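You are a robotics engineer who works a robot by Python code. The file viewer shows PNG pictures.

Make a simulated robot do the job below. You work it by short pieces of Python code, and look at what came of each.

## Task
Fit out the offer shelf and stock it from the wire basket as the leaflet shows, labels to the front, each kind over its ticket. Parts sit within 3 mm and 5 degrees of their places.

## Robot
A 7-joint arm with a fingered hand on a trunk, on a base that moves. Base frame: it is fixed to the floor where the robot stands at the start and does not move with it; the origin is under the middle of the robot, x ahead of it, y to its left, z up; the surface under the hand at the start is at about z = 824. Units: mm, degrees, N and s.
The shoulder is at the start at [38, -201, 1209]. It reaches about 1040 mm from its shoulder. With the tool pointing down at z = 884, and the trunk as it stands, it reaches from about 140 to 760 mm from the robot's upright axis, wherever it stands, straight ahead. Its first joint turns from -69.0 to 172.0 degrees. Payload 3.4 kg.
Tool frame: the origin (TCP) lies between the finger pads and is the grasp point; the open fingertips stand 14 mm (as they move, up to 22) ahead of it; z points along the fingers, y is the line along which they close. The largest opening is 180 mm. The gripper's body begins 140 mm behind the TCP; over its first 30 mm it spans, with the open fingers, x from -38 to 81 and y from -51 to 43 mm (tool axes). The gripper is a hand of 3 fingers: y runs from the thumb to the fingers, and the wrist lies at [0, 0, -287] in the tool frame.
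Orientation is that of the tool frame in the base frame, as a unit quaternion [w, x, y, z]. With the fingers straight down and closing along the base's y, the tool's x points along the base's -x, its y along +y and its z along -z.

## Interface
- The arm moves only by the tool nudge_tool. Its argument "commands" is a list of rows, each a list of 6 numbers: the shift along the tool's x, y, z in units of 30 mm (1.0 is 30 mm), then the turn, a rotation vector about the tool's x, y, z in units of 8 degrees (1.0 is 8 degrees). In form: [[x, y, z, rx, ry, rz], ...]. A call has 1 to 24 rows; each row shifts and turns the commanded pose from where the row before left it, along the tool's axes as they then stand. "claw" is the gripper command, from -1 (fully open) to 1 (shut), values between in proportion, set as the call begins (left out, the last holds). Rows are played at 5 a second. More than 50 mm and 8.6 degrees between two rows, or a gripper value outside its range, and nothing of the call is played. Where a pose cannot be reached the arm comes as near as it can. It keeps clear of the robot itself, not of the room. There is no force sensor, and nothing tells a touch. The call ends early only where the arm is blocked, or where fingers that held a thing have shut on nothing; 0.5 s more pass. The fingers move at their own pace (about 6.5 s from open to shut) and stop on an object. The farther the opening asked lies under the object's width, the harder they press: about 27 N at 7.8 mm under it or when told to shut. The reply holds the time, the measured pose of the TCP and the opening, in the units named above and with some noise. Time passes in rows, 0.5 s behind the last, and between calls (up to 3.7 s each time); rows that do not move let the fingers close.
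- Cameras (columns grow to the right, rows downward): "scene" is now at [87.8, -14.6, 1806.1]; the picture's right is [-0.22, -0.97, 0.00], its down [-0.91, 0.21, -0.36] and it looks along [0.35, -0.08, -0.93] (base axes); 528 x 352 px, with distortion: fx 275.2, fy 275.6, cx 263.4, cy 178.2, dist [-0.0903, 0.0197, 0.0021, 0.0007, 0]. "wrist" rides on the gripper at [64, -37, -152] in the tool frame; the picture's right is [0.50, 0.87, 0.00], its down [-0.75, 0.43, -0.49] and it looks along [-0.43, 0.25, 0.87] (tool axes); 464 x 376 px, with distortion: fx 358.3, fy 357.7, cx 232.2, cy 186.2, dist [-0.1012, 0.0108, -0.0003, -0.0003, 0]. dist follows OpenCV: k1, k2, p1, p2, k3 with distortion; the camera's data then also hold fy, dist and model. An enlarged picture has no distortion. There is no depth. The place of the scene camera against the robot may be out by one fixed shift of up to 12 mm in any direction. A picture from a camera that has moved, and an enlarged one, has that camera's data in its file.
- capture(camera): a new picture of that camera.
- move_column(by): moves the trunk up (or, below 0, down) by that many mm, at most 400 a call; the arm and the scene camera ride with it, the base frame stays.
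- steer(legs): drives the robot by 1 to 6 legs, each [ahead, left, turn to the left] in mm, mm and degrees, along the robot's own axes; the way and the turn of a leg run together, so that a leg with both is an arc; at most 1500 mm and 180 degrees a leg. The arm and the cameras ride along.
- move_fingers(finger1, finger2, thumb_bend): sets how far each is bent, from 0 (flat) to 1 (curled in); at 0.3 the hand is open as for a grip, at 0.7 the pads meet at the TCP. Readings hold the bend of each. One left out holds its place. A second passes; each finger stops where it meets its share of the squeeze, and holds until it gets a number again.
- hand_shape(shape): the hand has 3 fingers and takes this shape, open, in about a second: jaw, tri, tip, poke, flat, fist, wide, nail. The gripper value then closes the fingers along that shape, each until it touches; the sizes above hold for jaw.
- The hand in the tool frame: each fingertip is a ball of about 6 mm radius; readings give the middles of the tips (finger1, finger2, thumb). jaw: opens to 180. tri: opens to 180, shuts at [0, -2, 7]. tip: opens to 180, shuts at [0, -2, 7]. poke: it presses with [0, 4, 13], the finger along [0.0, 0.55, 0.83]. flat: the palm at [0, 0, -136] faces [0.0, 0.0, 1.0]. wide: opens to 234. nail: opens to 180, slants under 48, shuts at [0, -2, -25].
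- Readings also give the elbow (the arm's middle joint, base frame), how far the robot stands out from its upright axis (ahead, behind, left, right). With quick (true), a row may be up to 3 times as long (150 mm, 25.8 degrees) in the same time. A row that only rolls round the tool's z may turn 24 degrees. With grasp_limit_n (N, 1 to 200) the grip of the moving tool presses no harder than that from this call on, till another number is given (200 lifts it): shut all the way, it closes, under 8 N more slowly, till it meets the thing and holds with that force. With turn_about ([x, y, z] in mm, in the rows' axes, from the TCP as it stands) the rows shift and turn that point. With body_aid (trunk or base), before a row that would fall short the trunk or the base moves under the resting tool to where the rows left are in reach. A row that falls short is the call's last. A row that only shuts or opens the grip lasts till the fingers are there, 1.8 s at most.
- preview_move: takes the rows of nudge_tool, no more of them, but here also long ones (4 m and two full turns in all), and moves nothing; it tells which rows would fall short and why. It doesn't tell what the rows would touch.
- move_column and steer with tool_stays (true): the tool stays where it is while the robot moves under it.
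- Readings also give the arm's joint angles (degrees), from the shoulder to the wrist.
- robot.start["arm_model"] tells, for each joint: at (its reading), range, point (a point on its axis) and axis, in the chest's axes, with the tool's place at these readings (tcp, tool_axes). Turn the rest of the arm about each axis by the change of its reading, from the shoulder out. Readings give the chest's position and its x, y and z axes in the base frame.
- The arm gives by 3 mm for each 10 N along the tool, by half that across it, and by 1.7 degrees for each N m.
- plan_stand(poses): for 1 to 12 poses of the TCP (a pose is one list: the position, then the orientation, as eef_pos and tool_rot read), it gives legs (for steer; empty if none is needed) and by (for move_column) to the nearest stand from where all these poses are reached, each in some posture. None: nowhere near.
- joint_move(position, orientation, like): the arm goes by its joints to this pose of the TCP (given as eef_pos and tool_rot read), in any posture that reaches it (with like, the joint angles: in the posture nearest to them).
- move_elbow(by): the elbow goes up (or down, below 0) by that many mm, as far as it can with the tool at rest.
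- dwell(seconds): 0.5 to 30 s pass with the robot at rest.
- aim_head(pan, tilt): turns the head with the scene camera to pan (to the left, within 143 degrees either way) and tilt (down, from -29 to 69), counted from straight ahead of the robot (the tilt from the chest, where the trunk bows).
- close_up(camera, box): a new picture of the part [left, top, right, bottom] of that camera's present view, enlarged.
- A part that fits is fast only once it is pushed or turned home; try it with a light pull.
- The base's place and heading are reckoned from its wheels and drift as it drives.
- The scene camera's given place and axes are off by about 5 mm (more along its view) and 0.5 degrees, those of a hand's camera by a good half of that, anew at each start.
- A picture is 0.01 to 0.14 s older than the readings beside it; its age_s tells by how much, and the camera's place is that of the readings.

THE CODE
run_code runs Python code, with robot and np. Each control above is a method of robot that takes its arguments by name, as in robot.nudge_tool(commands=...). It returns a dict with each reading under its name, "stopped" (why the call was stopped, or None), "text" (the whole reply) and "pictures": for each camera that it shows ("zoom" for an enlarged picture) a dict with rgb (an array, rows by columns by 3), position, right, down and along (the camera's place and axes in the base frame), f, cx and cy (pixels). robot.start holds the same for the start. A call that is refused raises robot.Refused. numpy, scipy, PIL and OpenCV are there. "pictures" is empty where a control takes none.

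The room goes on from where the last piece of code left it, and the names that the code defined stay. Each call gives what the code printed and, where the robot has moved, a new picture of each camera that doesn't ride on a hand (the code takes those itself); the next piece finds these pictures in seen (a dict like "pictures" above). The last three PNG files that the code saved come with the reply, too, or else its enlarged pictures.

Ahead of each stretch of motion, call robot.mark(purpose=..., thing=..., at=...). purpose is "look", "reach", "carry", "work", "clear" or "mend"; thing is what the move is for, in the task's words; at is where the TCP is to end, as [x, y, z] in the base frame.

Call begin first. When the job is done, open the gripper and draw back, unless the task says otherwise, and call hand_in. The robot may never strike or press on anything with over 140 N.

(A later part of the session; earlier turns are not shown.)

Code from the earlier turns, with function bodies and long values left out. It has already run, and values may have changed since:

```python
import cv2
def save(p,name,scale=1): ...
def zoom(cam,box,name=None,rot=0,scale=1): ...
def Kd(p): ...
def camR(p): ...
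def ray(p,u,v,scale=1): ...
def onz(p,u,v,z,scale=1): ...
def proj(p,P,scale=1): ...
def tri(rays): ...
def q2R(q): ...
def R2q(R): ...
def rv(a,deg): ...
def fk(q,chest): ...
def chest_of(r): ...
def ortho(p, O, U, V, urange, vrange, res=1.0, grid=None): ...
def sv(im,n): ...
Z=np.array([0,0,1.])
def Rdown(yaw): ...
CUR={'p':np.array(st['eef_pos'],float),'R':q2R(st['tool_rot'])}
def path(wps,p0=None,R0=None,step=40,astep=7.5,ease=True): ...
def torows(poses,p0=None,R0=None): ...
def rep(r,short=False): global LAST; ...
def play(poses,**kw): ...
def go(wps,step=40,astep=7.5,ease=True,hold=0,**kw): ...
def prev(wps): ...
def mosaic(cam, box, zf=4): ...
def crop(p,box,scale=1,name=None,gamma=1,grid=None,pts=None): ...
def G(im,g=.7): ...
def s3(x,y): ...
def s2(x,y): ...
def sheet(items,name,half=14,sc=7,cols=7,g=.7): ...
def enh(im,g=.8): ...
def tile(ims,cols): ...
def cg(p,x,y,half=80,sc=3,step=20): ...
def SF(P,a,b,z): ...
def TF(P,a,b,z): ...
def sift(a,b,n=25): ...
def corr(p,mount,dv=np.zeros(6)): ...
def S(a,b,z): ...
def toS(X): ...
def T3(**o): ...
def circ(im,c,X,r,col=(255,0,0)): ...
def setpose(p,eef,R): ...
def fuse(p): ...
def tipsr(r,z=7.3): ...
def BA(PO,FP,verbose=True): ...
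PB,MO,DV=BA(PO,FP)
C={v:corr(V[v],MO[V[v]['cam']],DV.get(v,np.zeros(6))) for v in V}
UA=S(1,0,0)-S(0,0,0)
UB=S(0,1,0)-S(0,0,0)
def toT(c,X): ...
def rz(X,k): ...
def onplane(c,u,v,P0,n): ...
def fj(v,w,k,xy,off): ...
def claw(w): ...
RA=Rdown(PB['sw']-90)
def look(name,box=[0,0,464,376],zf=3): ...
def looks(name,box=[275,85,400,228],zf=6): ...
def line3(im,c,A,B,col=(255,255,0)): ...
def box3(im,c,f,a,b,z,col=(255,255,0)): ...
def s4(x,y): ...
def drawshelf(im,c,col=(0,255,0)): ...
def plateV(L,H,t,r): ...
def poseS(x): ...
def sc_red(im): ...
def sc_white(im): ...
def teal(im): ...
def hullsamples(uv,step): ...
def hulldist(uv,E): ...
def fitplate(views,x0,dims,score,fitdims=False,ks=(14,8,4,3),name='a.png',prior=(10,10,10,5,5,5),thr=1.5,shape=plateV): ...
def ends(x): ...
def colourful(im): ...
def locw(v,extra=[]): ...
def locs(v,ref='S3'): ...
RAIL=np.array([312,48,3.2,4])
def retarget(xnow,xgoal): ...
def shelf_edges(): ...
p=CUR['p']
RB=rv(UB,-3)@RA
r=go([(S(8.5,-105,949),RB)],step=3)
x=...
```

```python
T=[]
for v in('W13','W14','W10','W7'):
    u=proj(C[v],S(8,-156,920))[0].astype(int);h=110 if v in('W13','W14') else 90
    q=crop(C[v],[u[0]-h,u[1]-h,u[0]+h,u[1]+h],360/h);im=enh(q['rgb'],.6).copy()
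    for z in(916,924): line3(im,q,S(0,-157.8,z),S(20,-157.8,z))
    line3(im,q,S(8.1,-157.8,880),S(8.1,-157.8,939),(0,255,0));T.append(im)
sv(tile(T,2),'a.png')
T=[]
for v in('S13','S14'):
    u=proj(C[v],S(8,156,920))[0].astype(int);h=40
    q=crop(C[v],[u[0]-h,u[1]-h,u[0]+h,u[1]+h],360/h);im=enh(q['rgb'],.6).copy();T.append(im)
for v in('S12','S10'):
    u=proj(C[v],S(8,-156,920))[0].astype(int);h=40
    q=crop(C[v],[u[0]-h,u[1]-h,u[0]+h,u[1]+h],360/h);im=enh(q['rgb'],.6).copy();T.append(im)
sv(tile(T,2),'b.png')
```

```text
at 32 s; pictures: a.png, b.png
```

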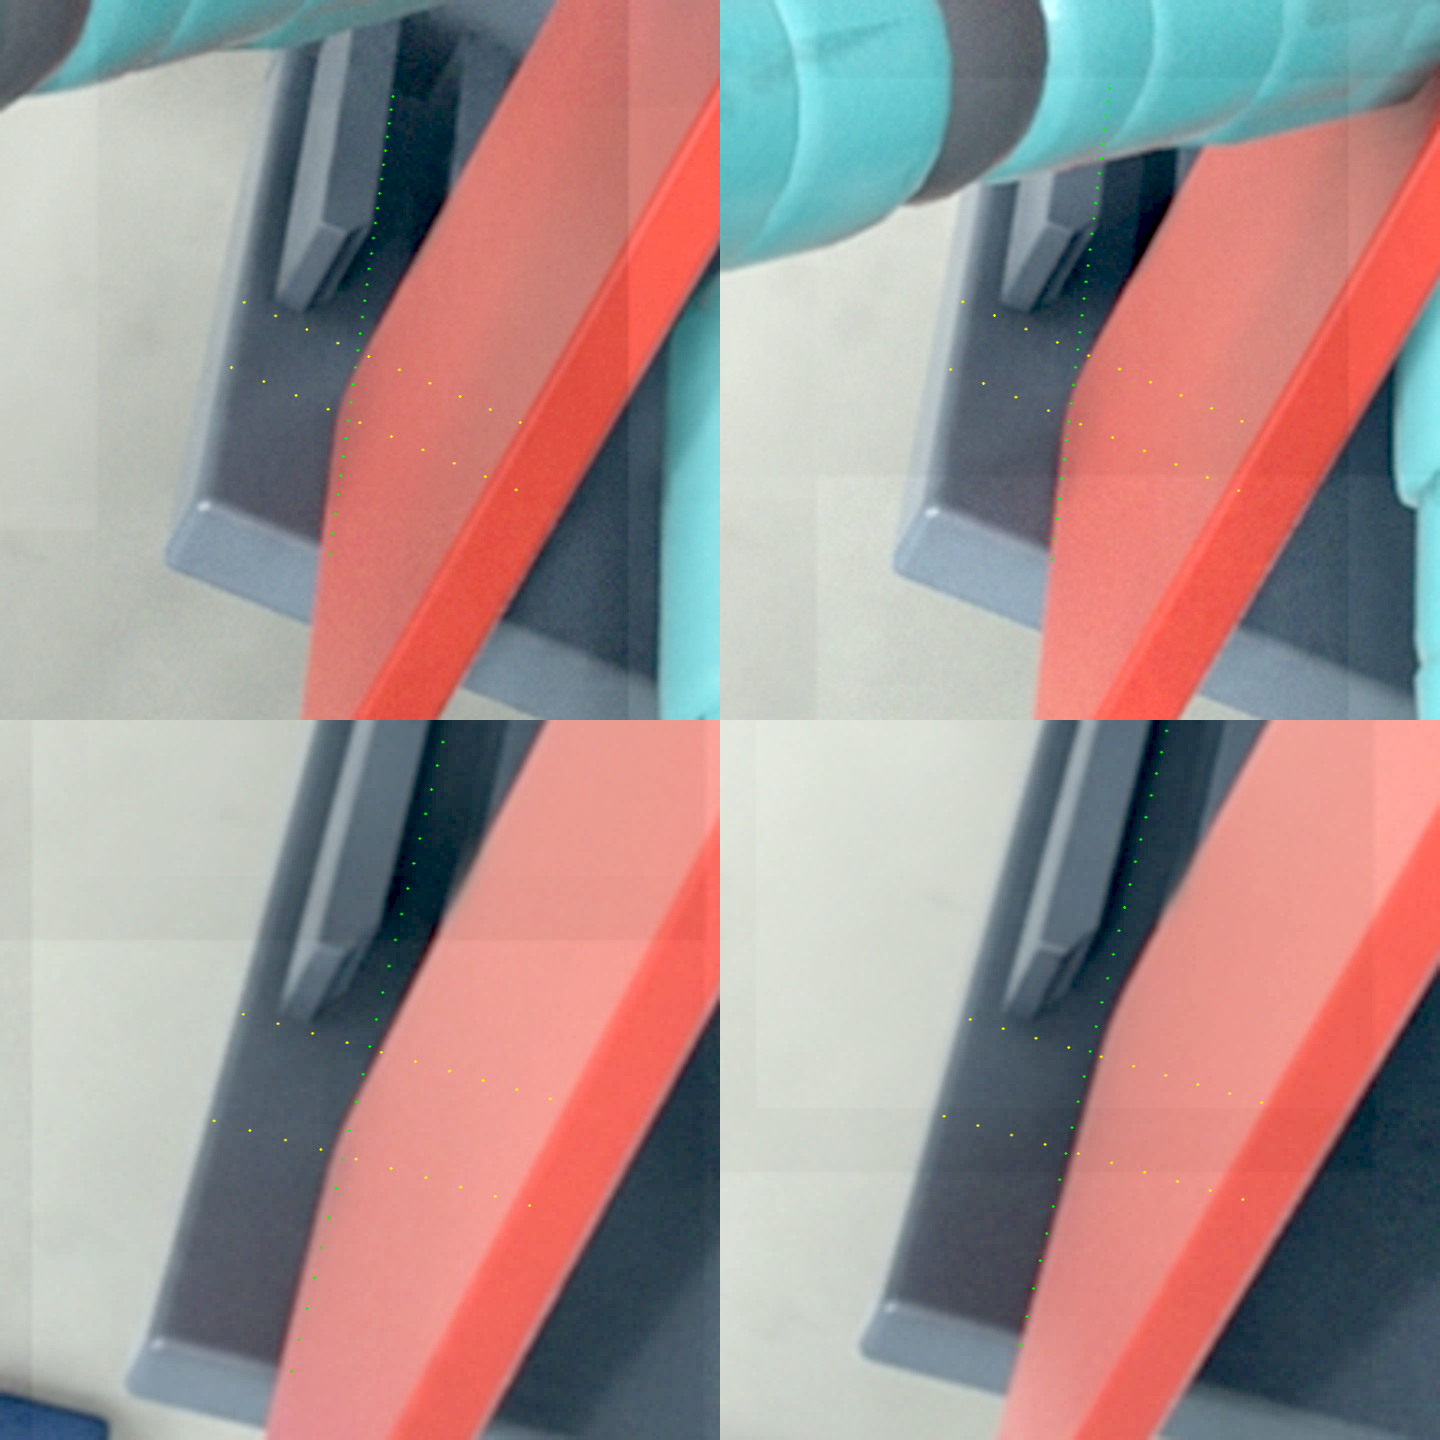

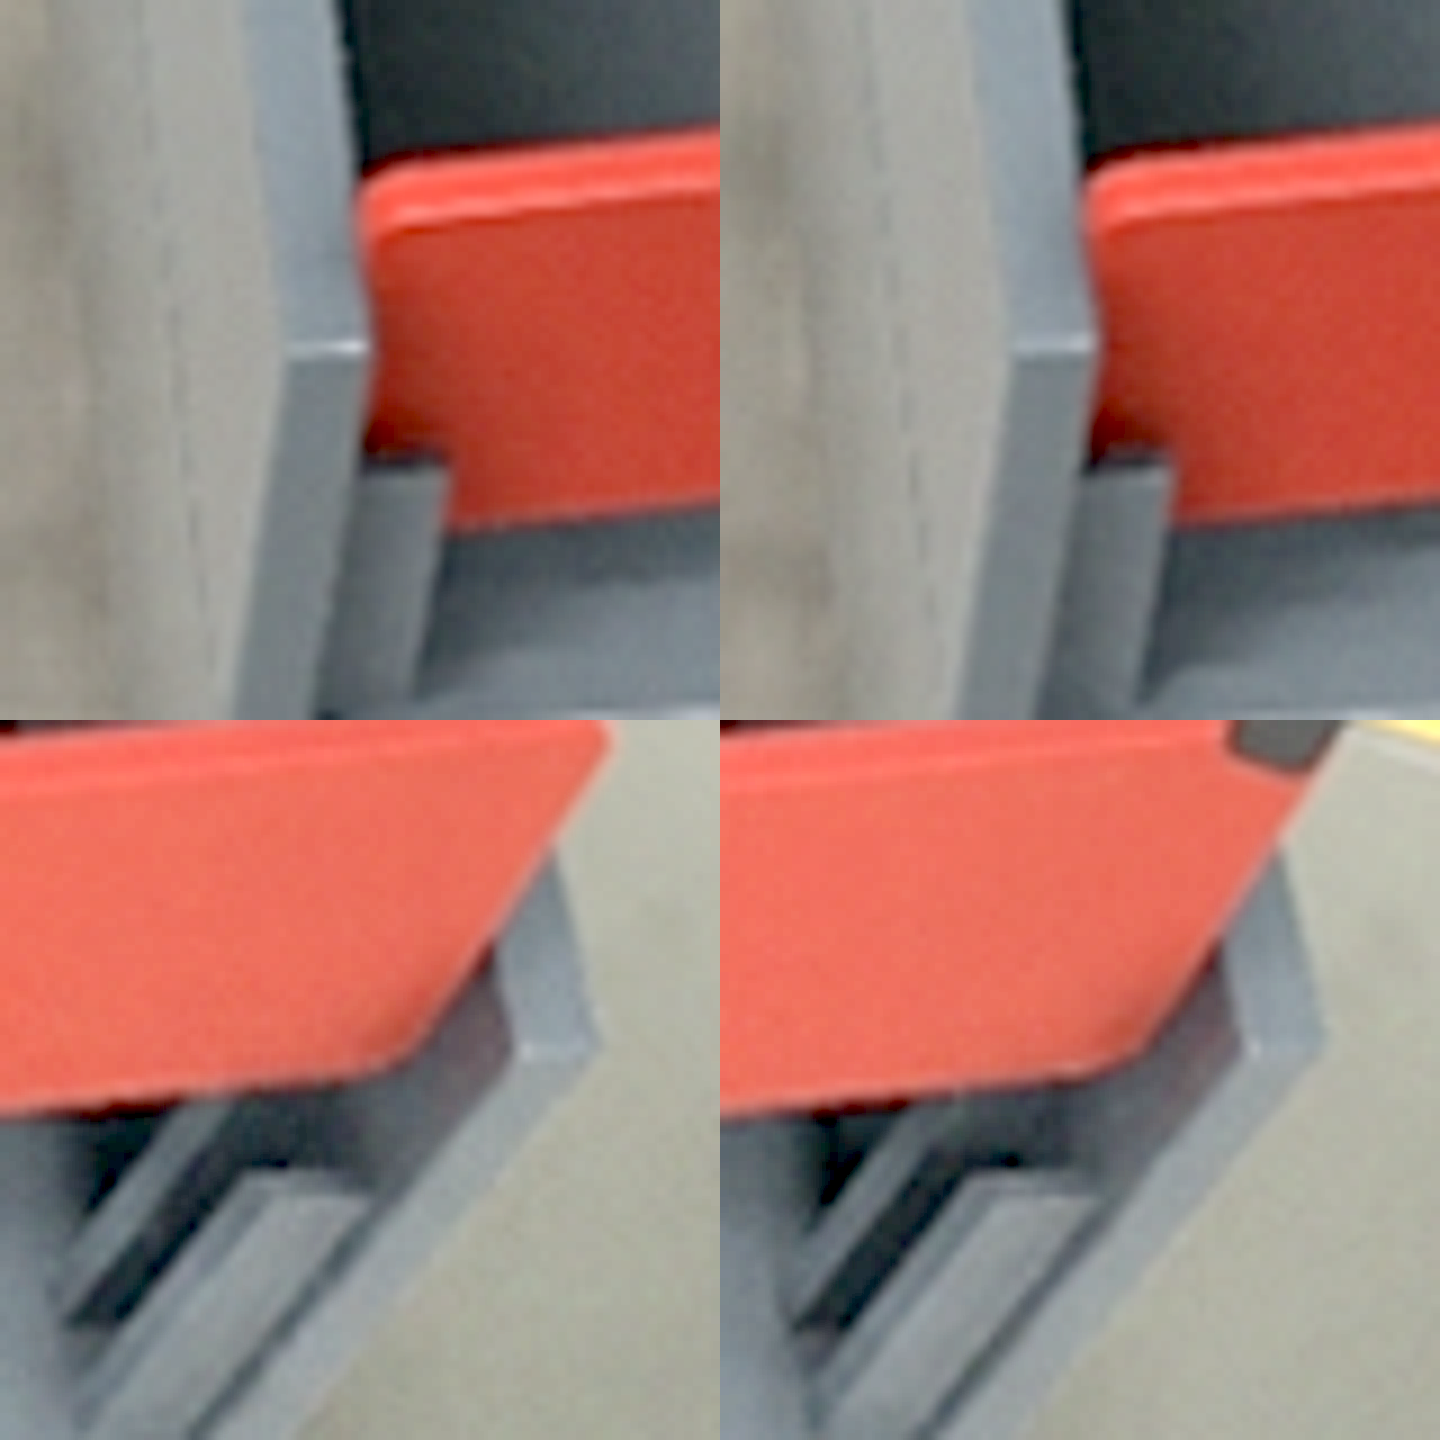

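```python
def about(dR,pt): return pt+dR@(CUR['p']-pt),dR@CUR['R']
r=go([about(rv(UA,5),CUR['p']+CUR['R']@[0,-1,6])],astep=1,hold=8)
look('W15');looks('S15');locs('S15')
x=fitplate(['W15','S15'],[7.5,0.5,x[2]+(r['eef_pos'][2]-960.3)*.7,-3.5,0,0],RAIL,sc_red,False,ks=(24,14,8,4,3),name='a.png');ends(x);print(toS(CUR['p']),toS(C['W15']['eef']))
```

```text
t 35.2 pos [471.3, -463.8, 961.0] err [ 2.7  -0.15 12.02] aerr [-0.43 -0.65 -0.2 ] w 4.8 stop None
   q [109.8, 86.0, -100.9, 117.6, 94.7, -88.6, 40.6] tips [[2.9, 4.1, 6.2], [-3.3, 3.5, 6.1], [0.9, -5.9, 4.2]] elbow [92.6, -582.8, 1224.3] chest [18.4, -4.1, 1210.8]
loc S15 11 shift px [1.25 0.  ]
pose [ 10.23  -1.55 931.32  -4.61   0.04   0.12] dims [312.   48.    3.2   4. ] n [239, 347] med [0.18, 0.16]
end 1 bottom [  9.87 152.01 894.84] top [  9.9  155.88 942.69]
end -1 bottom [  10.55 -158.97  919.94] top [  10.58 -155.11  967.79]
[   8.5  -105.53  948.98] [  10.19 -105.64  960.93]
at 35 s; pictures: scene, a.png
```

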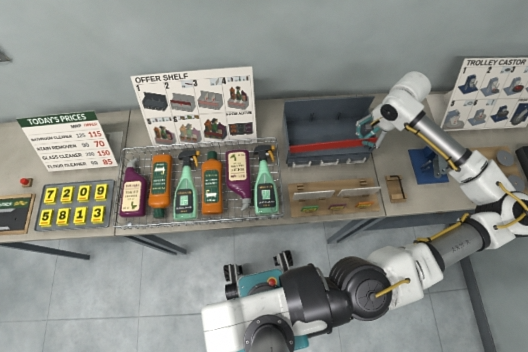

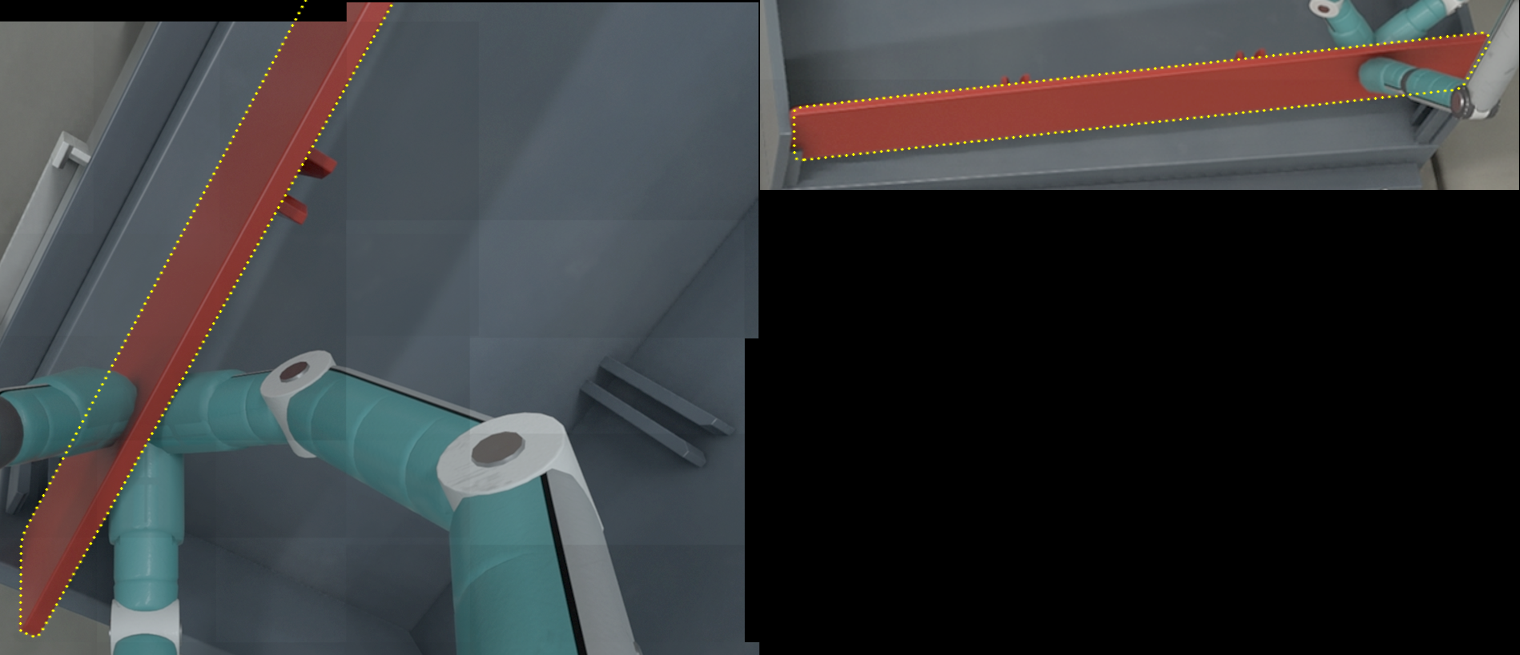

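```python
robot.mark(purpose='mend',thing='front rail of the offer shelf',at=list(S(8.2,110,941)))
RB=rv(UB,-2)@RA
r=go([(S(8.5,-105,961),None)],step=6,ease=False)
r=go([(S(8.5,-105,963),None)],ease=False,hold=2,claw=claw(26))
r=go([(S(9,-100,980),None),(S(9,-75,996),RB),(S(9,70,985),RB),(S(8.5,104,970),RB),(S(8.2,110,958),RB),(S(8.2,110,941),RB)],step=22)
look('W16');looks('S16');locs('S16')
x=fitplate(['W16','S16'],[7.4,.6,936.6,-4.5,0,.3],RAIL,sc_red,False,ks=(14,8,4,3),name='a.png');ends(x);print(toS(CUR['p']),toS(C['W16']['eef']))
```

```text
t 36.2 pos [468.5, -464.5, 961.5] err [-0.18 -1.37  0.5 ] aerr [-0.14 -0.1  -0.17] w 4.8 stop None
   q [109.9, 85.8, -100.5, 117.7, 95.2, -89.4, 40.9] tips [[2.9, 4.1, 6.2], [-2.4, 3.4, 7.2], [0.9, -5.9, 4.2]] elbow [93.4, -580.1, 1221.1] chest [19.6, -6.0, 1210.0]
t 38.0 pos [468.8, -462.5, 963.7] err [0.12 0.63 0.7 ] aerr [-0.14 -0.1  -0.17] w 26.1 stop None
   q [109.9, 85.9, -100.2, 118.0, 95.3, -89.5, 41.1] tips [[16.8, 10.0, 7.9], [-16.9, 9.6, 8.6], [0.1, -19.2, 7.9]] elbow [95.4, -581.5, 1222.5] chest [20.1, -6.0, 1210.2]
t 41.2 pos [498.6, -250.3, 942.7] err [-2.08  0.22  1.7 ] aerr [ 0.14 -0.12 -0.12] w 26.1 stop None
   q [110.2, 60.9, -105.9, 127.0, 93.5, -83.8, 73.8] tips [[16.8, 10.0, 7.9], [-16.9, 9.6, 8.6], [0.1, -19.2, 7.9]] elbow [246.9, -521.4, 1265.7] chest [21.6, -6.0, 1209.8]
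loc S16 11 shift px [1.25 0.  ]
pose [  6.49   1.21 938.37  -4.38  -0.42   0.24] dims [312.   48.    3.2   4. ] n [348, 342] med [0.25, 0.25]
end 1 bottom [  6.11 154.92 902.54] top [  5.75 158.58 950.39]
end -1 bottom [   7.23 -156.17  926.35] top [   6.86 -152.51  974.21]
[  8.2 110.  941. ] [  6.45 109.73 943.25]
at 41 s; pictures: scene, a.png
```

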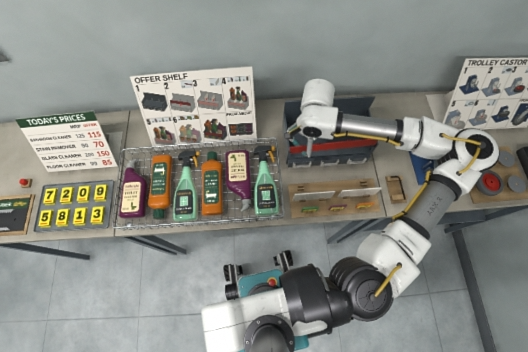

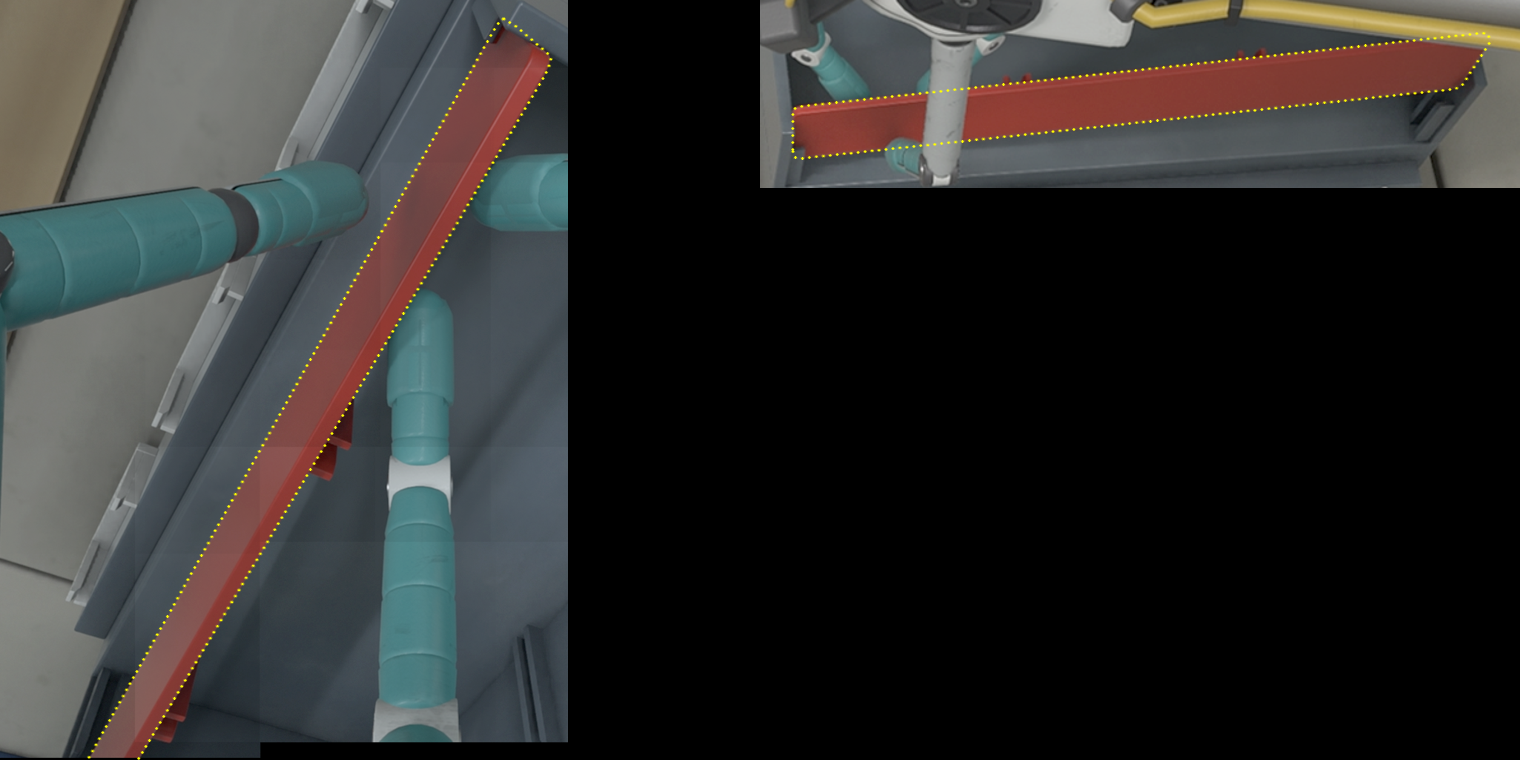

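```python
u=proj(C['W16'],S(8,156,925))[0].astype(int);h=110
q=crop(C['W16'],[u[0]-h,u[1]-h,u[0]+h,u[1]+h],360/h);sv(enh(q['rgb'],.6),'b.png')
r=go([(S(9.3,110,941),RB)],hold=2,claw=1.0)
r=go([(S(9.3,110,951),RB)],step=2)
look('W17');looks('S17');locs('S17')
x=fitplate(['W17','S17'],[7.4,.6,936.6,-4.5,0,.3],RAIL,sc_red,False,ks=(30,24,14,8,4,3),name='a.png');ends(x);print(toS(CUR['p']),toS(C['W17']['eef']))
```

```text
t 42.3 pos [500.9, -251.6, 942.5] err [-0.87 -0.91  1.5 ] aerr [ 0.14 -0.12 -0.12] w 3.5 stop None
   q [110.1, 60.7, -105.9, 126.6, 93.5, -83.7, 73.6] tips [[4.1, 4.0, 6.6], [-3.6, 4.0, 7.1], [0.3, -8.0, 7.3]] elbow [246.2, -522.4, 1260.3] chest [21.8, -6.2, 1209.8]
t 43.7 pos [501.6, -251.5, 943.0] err [-0.17 -0.81 -8.  ] aerr [ 0.01  0.21 -0.37] w 3.8 stop None
   q [110.2, 60.6, -105.6, 126.6, 94.0, -84.1, 73.7] tips [[3.2, 4.4, 6.4], [-2.4, 3.8, 6.8], [-0.1, -6.8, 6.0]] elbow [247.0, -522.6, 1261.1] chest [23.0, -5.8, 1208.6]
loc S17 11 shift px [1.25 0.  ]
pose [  8.39  -0.08 934.76  -4.35   0.08   0.14] dims [312.   48.    3.2   4. ] n [324, 338] med [0.26, 0.24]
end 1 bottom [  7.97 153.65 898.99] top [  8.03 157.29 946.85]
end -1 bottom [   8.75 -157.45  922.66] top [   8.8  -153.81  970.52]
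[  9.3 110.  951. ] [  9.22 108.78 943.81]
at 44 s; pictures: scene, b.png, a.png
```

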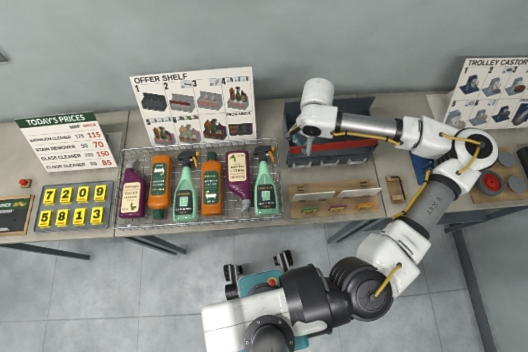

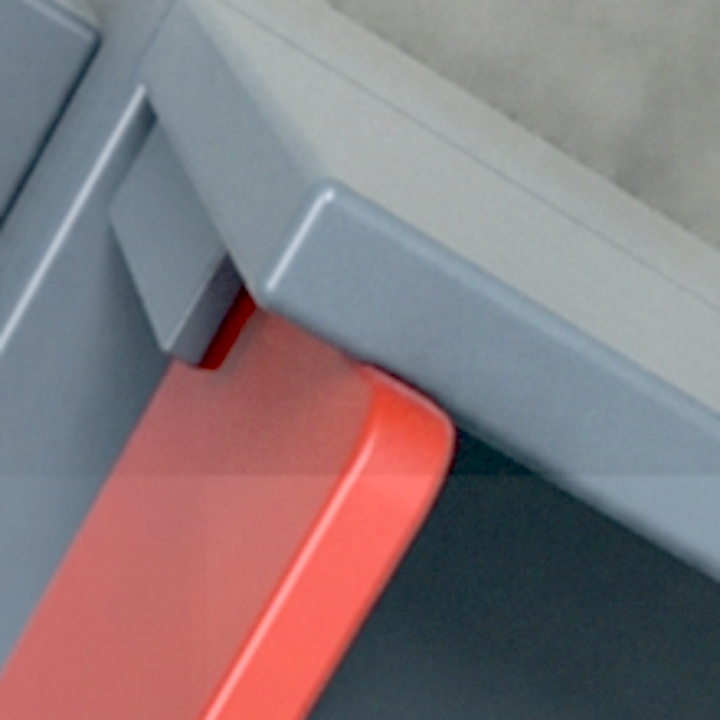

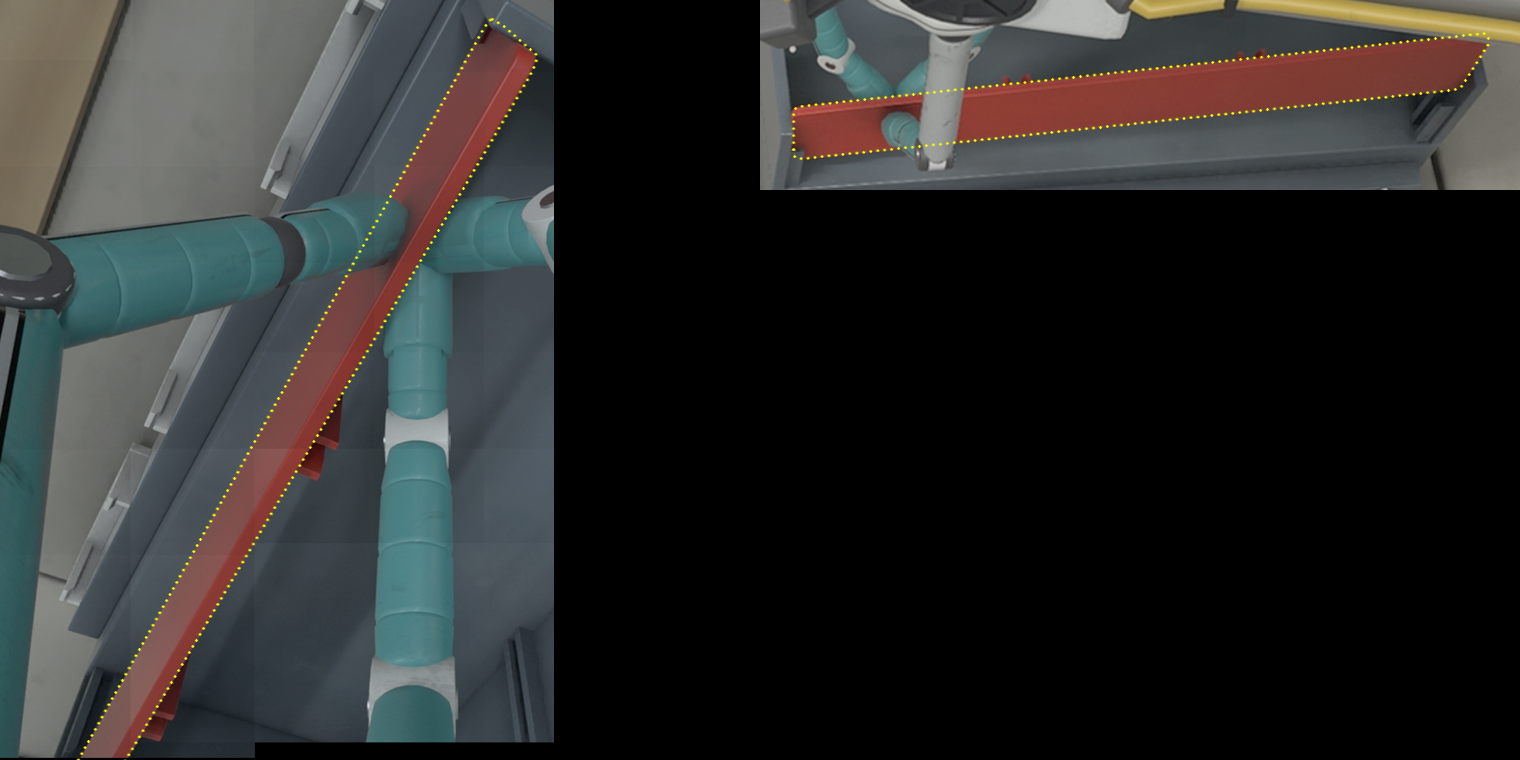

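```python
r=go([(S(9.3,110,955),rv(UB,-4)@RB),(S(9.3,110,957),rv(UB,4)@RB),(S(9.3,110,958),RB)],step=2,astep=2)
look('W18');looks('S18');locs('S18')
x=fitplate(['W18','S18'],[7.4,.6,936.6,-4.5,0,.3],RAIL,sc_red,False,ks=(30,24,14,8,4,3),name='a.png');ends(x);print(toS(CUR['p']),toS(C['W18']['eef']))
```

```text
t 46.5 pos [502.9, -249.6, 965.2] err [1.13 1.09 7.2 ] aerr [-0.04 -0.43 -0.12] w 0.2 stop None
   q [111.1, 60.5, -103.5, 126.0, 95.6, -86.0, 73.2] tips [[4.0, 5.1, 8.4], [-5.3, 4.8, 8.8], [-0.1, -3.4, 5.9]] elbow [245.2, -519.4, 1270.1] chest [19.5, -5.7, 1210.3]
loc S18 11 shift px [1. 0.]
pose [  6.43   1.18 938.51  -3.83  -0.51   0.38] dims [312.   48.    3.2   4. ] n [348, 364] med [0.24, 0.25]
end 1 bottom [  5.72 155.23 904.14] top [  5.27 158.43 952.03]
end -1 bottom [   7.59 -156.07  924.99] top [   7.14 -152.86  972.88]
[  9.3 110.  958. ] [  9.98 110.43 965.88]
at 47 s; pictures: scene, a.png
```

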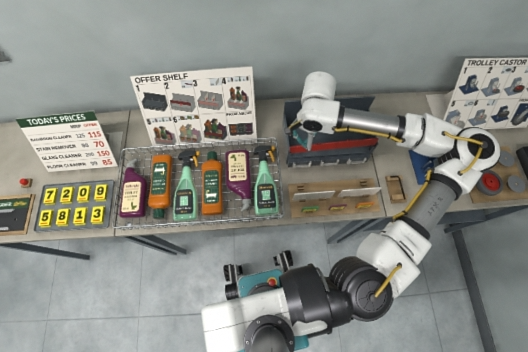

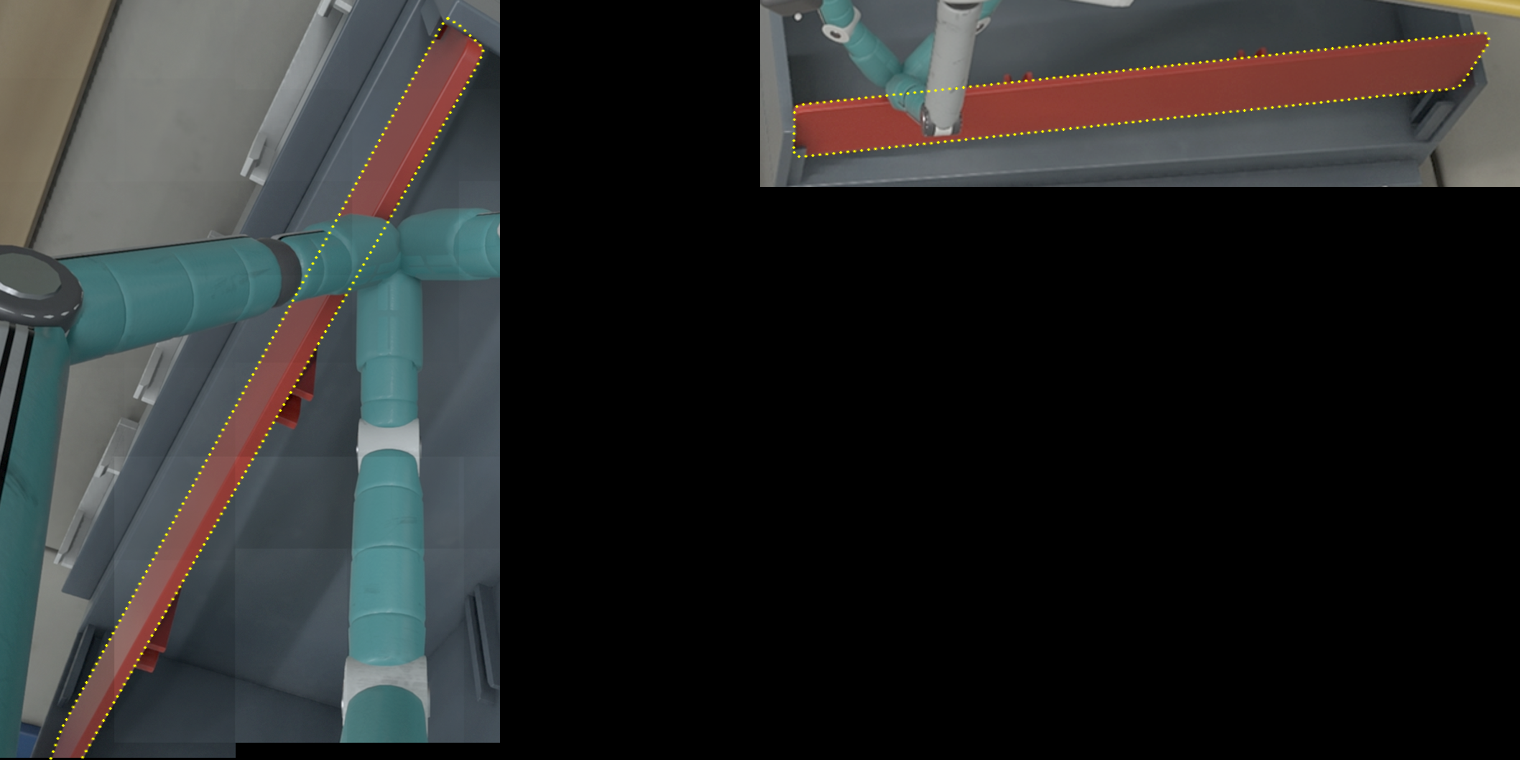

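```python
import io,contextlib
T=[]
for v in ['S8','S9','S10','S11','S12','S13','S14','S15','S16','S17','S18']:
    with contextlib.redirect_stdout(io.StringIO()):
        x=fitplate([v],[7.6,.6,936.6,-4.3,0,.25] if v!='S8' else [7.6,-.4,955,1.85,0,.25],RAIL,sc_red,False,ks=(10,6,3),name=None,prior=(.01,10,10,5,.01,.01))
    p,R=poseS(x);print(v,x[:4],toS(p+R@[0,156,-24]),toS(p+R@[0,-156,-24]))
    T.append(enh(np.hstack([ortho(C[v],S(6,0,0),UB,Z,(175,135),(975,885),4,10),ortho(C[v],S(6,0,0),UB,Z,(-135,-175),(975,885),4,10)])))
sv(tile(T,4),'a.png')
```

```text
S8 [  7.6   -0.39 955.12   1.88] [  6.92 156.31 936.25] [   8.27 -155.52  926.02]
S9 [  7.6    0.51 936.17  -4.66] [  6.93 154.04 899.58] [   8.28 -156.92  924.92]
S10 [  7.6    0.41 936.29  -4.64] [  6.93 153.96 899.75] [   8.28 -157.02  924.99]
S11 [  7.6    0.57 936.37  -4.66] [  6.93 154.11 899.78] [   8.28 -156.86  925.12]
S12 [  7.6    0.6  936.3   -4.64] [  6.93 154.14 899.75] [   8.28 -156.83  925.01]
S13 [  7.6    0.69 936.26  -4.53] [  6.93 154.3  900.02] [   8.29 -156.72  924.65]
S14 [  7.6    0.71 936.16  -4.31] [  6.93 154.47 900.51] [   8.29 -156.65  923.95]
S15 [  7.6    1.3  936.23  -4.29] [  6.93 155.06 900.61] [   8.29 -156.06  923.97]
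S16 [  7.6    0.3  936.29  -4.25] [  6.93 154.1  900.8 ] [   8.28 -157.04  923.9 ]
S17 [  7.6    0.4  936.35  -4.12] [  6.93 154.27 901.19] [   8.28 -156.92  923.62]
S18 [  7.6    0.41 936.3   -3.91] [  6.93 154.41 901.72] [   8.28 -156.86  923.  ]
at 47 s; pictures: a.png
```

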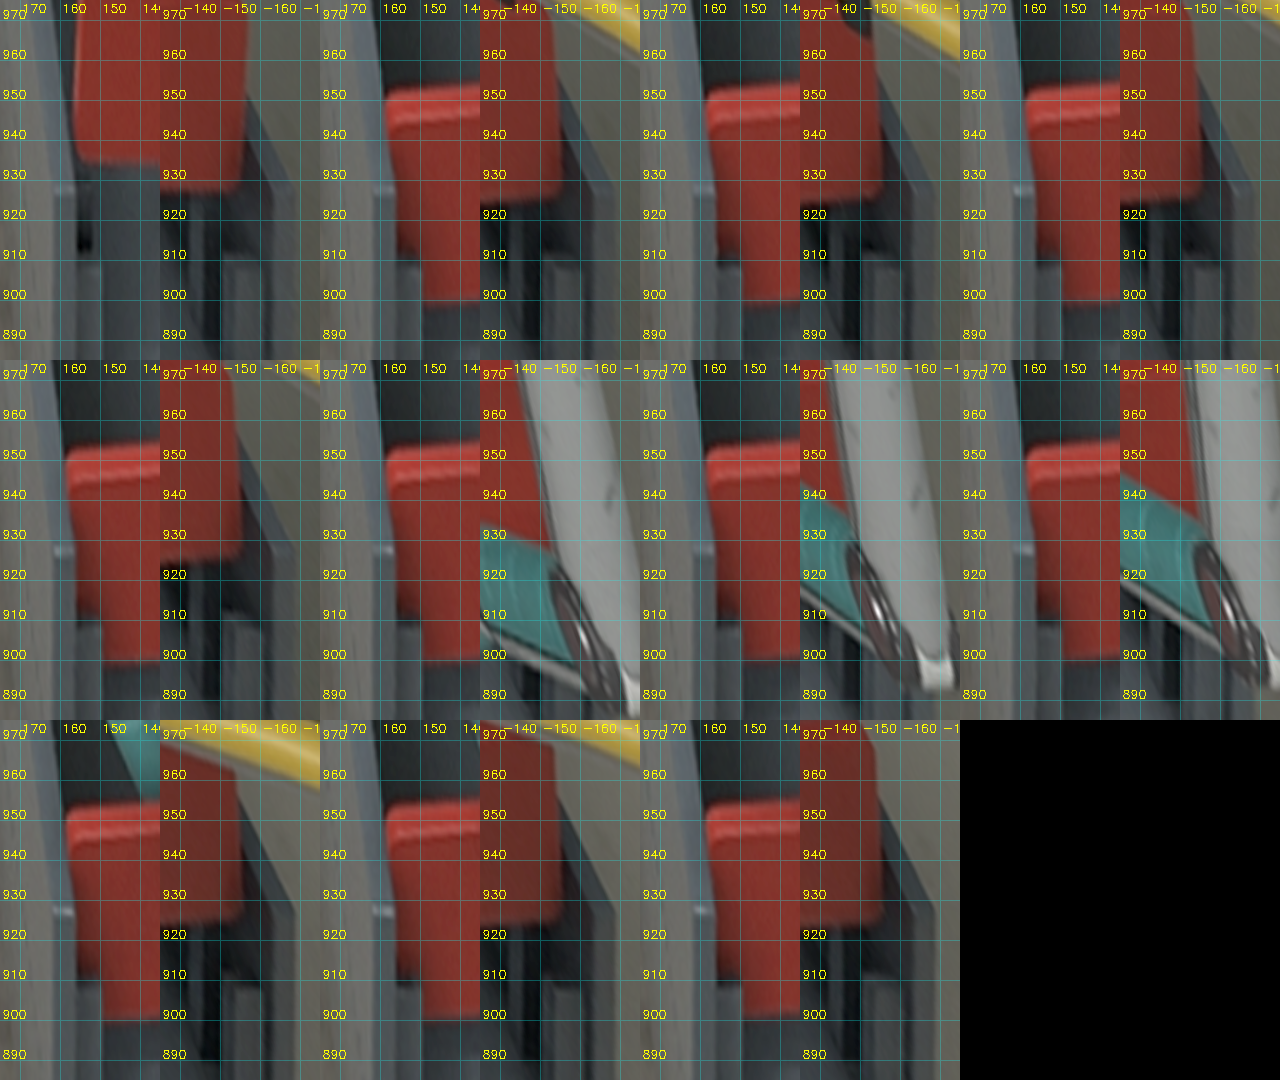

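```python
def railS(v,x0=[7.6,.6,936.6,-4.0,0,.25]):
    looks(v);locs(v)
    with contextlib.redirect_stdout(io.StringIO()):
        x=fitplate([v],x0,RAIL,sc_red,False,ks=(30,20,10,6,3),name=None,prior=(.01,10,10,5,.01,.01))
    p,R=poseS(x);print(v,x[:4],toS(p+R@[0,156,-24]),toS(p+R@[0,-156,-24]));crop(C[v],[0,200,776,600],2,'b.png',.7);return x
r=go([(S(9.3,110,970),RB)],step=6,ease=False,claw=claw(26))
x=railS('S19')
rep(robot.dwell(seconds=8))
x=railS('S20')
```

```text
t 47.5 pos [502.3, -251.4, 970.4] err [ 0.53 -0.71  0.4 ] aerr [-0.02 -0.11 -0.12] w 26.0 stop None
   q [112.7, 60.5, -104.2, 126.0, 96.9, -86.3, 72.9] tips [[15.9, 10.3, 6.6], [-15.9, 10.3, 6.6], [0.3, -19.8, 7.1]] elbow [244.6, -520.6, 1274.3] chest [20.8, -5.1, 1211.3]
loc S19 11 shift px [1.25 0.  ]
S19 [  7.6    0.44 936.22  -3.96] [  6.93 154.41 901.5 ] [   8.28 -156.84  923.06]
t 55.5 pos [502.2, -251.1, 970.8] err [ 0.43 -0.41  0.8 ] aerr [-0.02 -0.11 -0.12] w 25.8 stop None
   q [112.7, 60.5, -104.2, 126.0, 97.0, -86.3, 73.0] tips [[15.9, 10.3, 6.6], [-17.2, 9.8, 8.2], [-0.4, -20.1, 7.9]] elbow [243.1, -519.3, 1273.6] chest [20.9, -5.2, 1211.3]
loc S20 11 shift px [1.25 0.  ]
S20 [  7.6    0.46 936.15  -3.92] [  6.93 154.45 901.53] [   8.28 -156.82  922.89]
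at 56 s; pictures: scene, b.png
```

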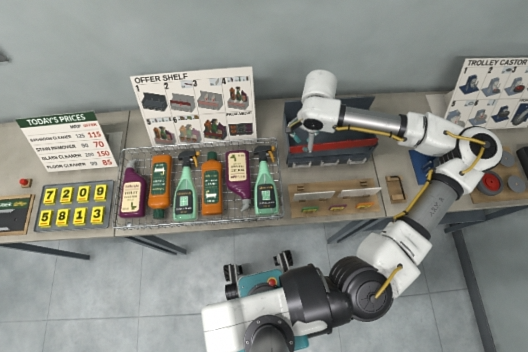

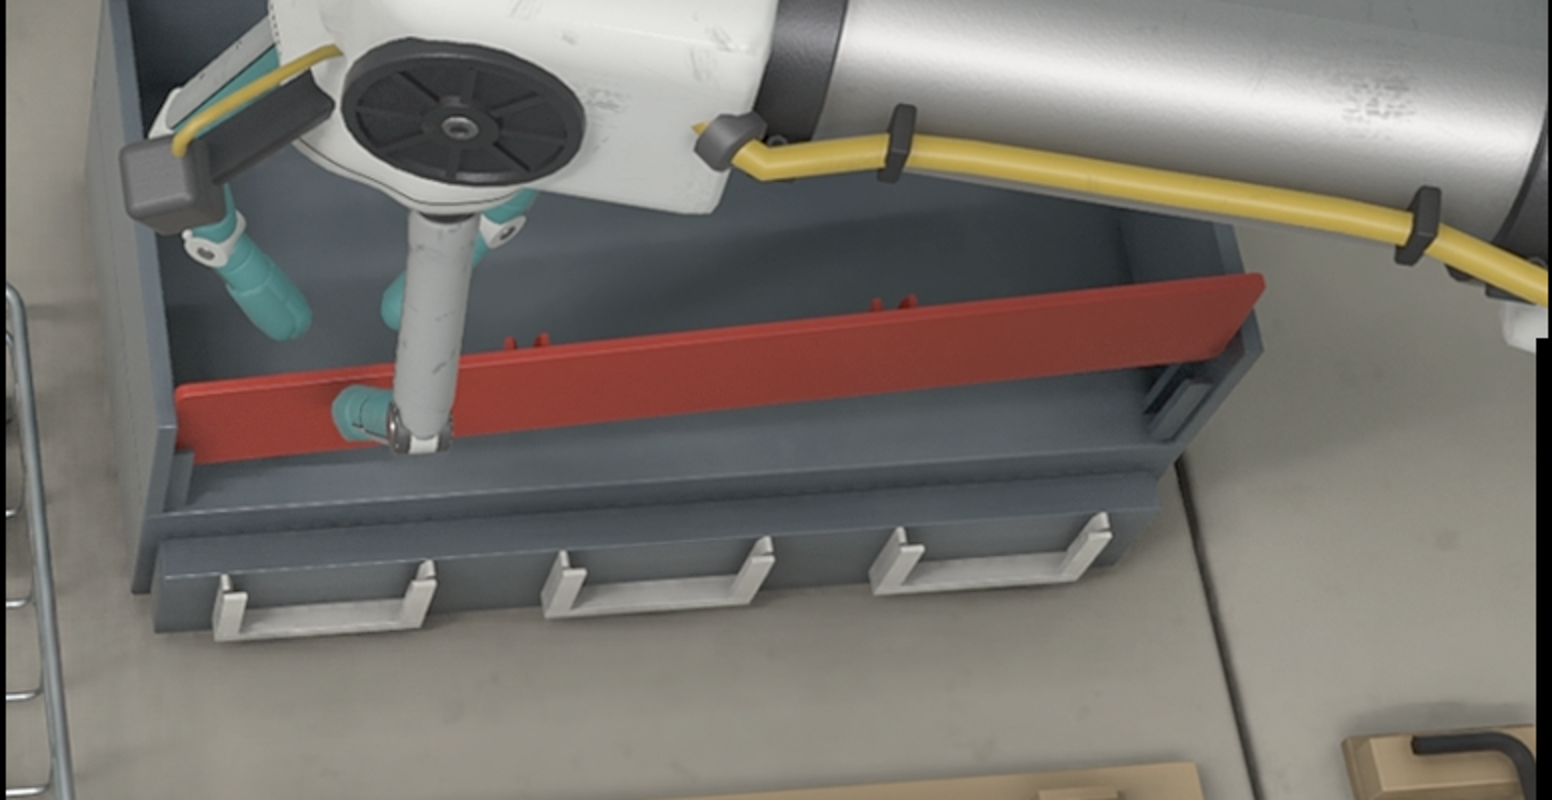

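```python
look('W20')
w=robot.capture(camera='wrist')['pictures']['wrist'];w=corr(dict(w,cam='wrist',eef=C['W20']['eef'],R=C['W20']['R']),MO['wrist'])
u=proj(w,S(7,157,939))[0];print(u,toS(C['W20']['position']))
z=zoom('wrist',[int(u[0]-30),int(u[1]-25),int(u[0]+30),int(u[1]+25)]);print(z['f'])
sv(cv2.resize(enh(z['rgb'],.6),None,fx=3,fy=3,interpolation=cv2.INTER_CUBIC),'a.png')
x=fitplate(['S7'],[8.6,1.5,953,4,0,.25],RAIL,sc_red,False,ks=(10,6,3),name=None,prior=(.01,10,10,5,.01,.01));ends(x)
x=fitplate(['W20','S20'],[7.6,.6,936.6,-4,0,.25],RAIL,sc_red,False,ks=(10,6,3),name=None);ends(x)
```

```text
[263.73  56.02] [ -29.49  175.4  1122.09]
2586.2
pose [  8.6    0.97 952.16   3.93   0.     0.25] dims [312.   48.    3.2   4. ] n [339] med [0.22]
end 1 bottom [  7.92 158.24 938.9 ] top [  7.94 154.96 986.79]
end -1 bottom [   9.26 -153.02  917.53] top [   9.28 -156.31  965.42]
pose [  8.33   0.13 934.71  -4.25  -0.32   0.16] dims [312.   48.    3.2   4. ] n [391, 364] med [0.26, 0.25]
end 1 bottom [  8.11 153.93 899.21] top [  7.83 157.48 947.07]
end -1 bottom [   8.84 -157.21  922.34] top [   8.56 -153.66  970.21]
at 56 s; pictures: a.png
```

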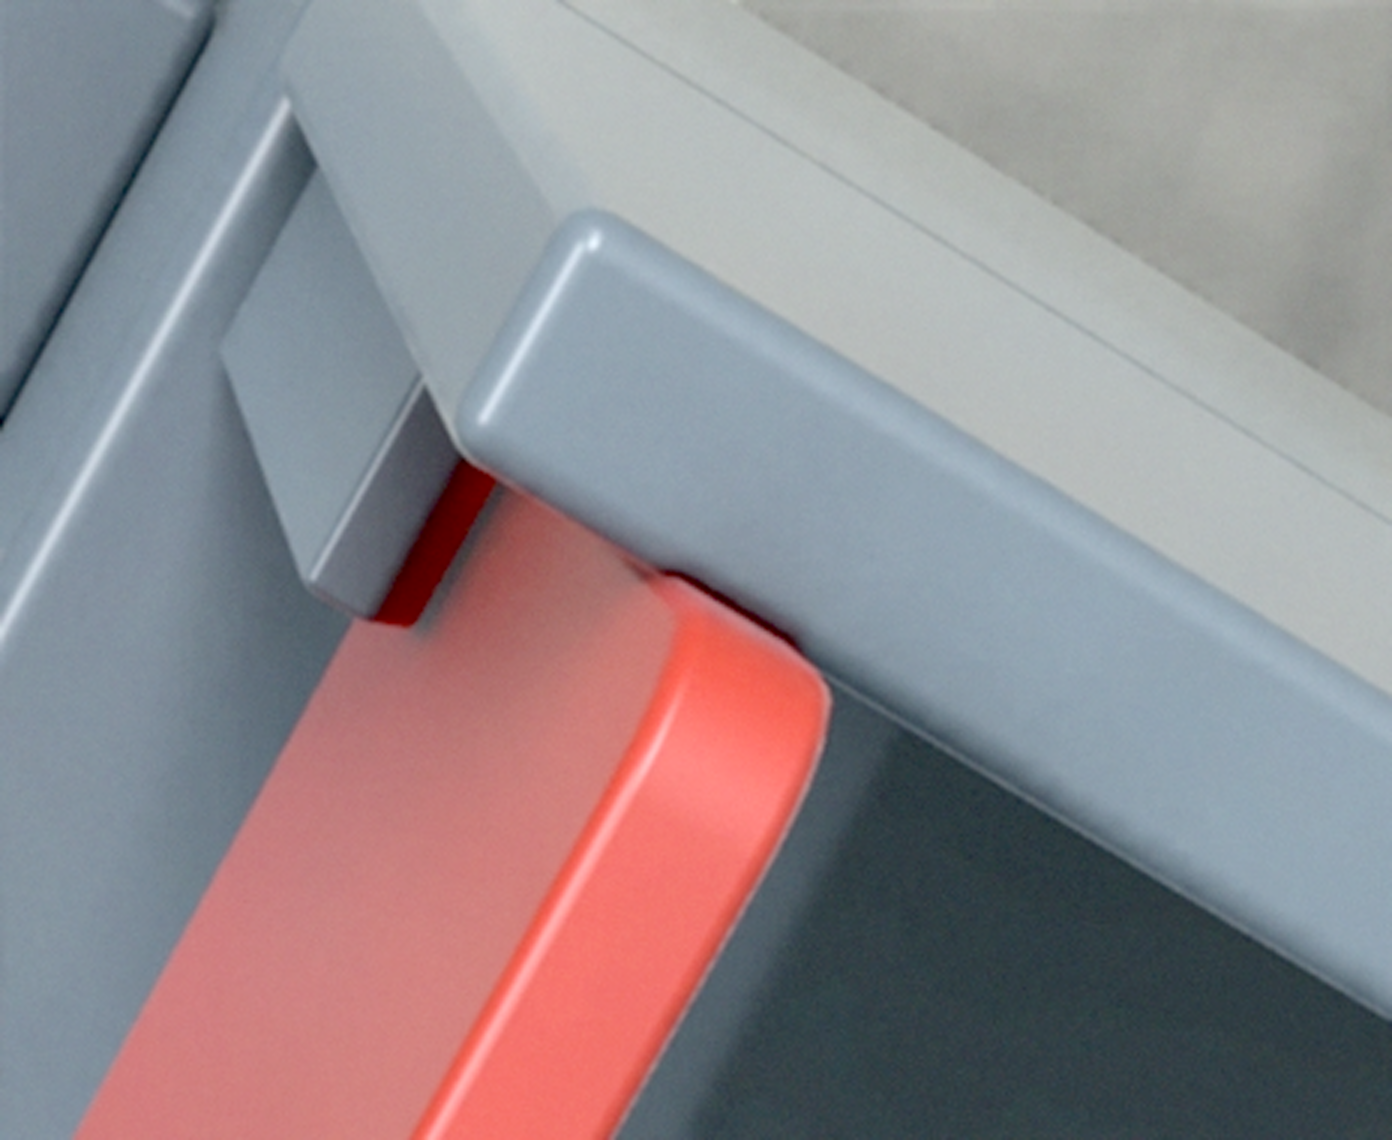

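```python
r=go([(S(9.0,110,936),RB)],step=12)
x=railS('S21')
r=go([(S(9.0,110,936),RB)],hold=2,claw=1.0)
x=railS('S22')
rep(robot.dwell(seconds=3),1)
x=railS('S23')
r=go([(S(9.0,110,940),RB)],step=2,ease=False)
x=railS('S24')
rep(robot.dwell(seconds=3),1)
x=railS('S25')
```

```text
t 56.9 pos [501.7, -251.3, 938.2] err [ 0.23 -0.66  2.2 ] aerr [-0.02 -0.11 -0.12] w 25.8 stop None
   q [109.1, 60.8, -105.7, 126.7, 92.7, -83.6, 73.6] tips [[15.9, 10.3, 6.6], [-17.2, 9.8, 8.2], [-0.4, -20.1, 7.9]] elbow [250.4, -523.6, 1257.6] chest [20.8, -5.2, 1211.3]
loc S21 11 shift px [1.25 0.  ]
S21 [  7.6    0.33 936.28  -3.86] [  6.93 154.35 901.82] [   8.28 -156.93  922.85]
t 59.0 pos [500.5, -252.5, 936.0] err [-0.97 -1.86  0.  ] aerr [-0.02 -0.11 -0.12] w 4.3 stop None
   q [108.9, 60.8, -105.7, 126.7, 92.5, -83.5, 73.7] tips [[4.0, 3.7, 5.9], [-2.9, 3.9, 6.7], [0.1, -6.1, 6.0]] elbow [250.4, -523.6, 1257.6] chest [21.0, -5.4, 1211.3]
loc S22 11 shift px [1.25 0.  ]
S22 [  7.6    0.28 936.18  -3.67] [  6.93 154.42 902.25] [   8.28 -156.94  922.21]
t 62.0 pos [500.5, -252.5, 936.0] err [-0.97 -1.86  0.  ] aerr [-0.02 -0.11 -0.12] w 4.2 stop None
loc S23 11 shift px [1.25 0.  ]
S23 [  7.6    0.33 936.2   -3.68] [  6.93 154.47 902.23] [   8.28 -156.88  922.27]
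t 62.7 pos [501.7, -252.2, 936.7] err [ 0.23 -1.56 -3.3 ] aerr [-0.02 -0.11 -0.12] w 4.0 stop None
   q [109.0, 60.8, -105.6, 126.8, 92.8, -83.6, 73.7] tips [[4.0, 3.7, 5.9], [-2.9, 3.9, 6.7], [0.1, -6.1, 6.0]] elbow [250.4, -523.6, 1257.6] chest [22.4, -7.0, 1209.5]
loc S24 11 shift px [1.25 0.  ]
S24 [  7.6    0.25 936.2   -3.66] [  6.93 154.4  902.29] [   8.28 -156.96  922.2 ]
t 65.7 pos [501.9, -252.2, 937.0] err [ 0.43 -1.56 -3.  ] aerr [-0.02 -0.11 -0.12] w 4.0 stop None
loc S25 11 shift px [1.25 0.  ]
S25 [  7.6    0.32 936.21  -3.68] [  6.93 154.46 902.24] [   8.28 -156.9   922.28]
at 66 s; pictures: scene, b.png
```

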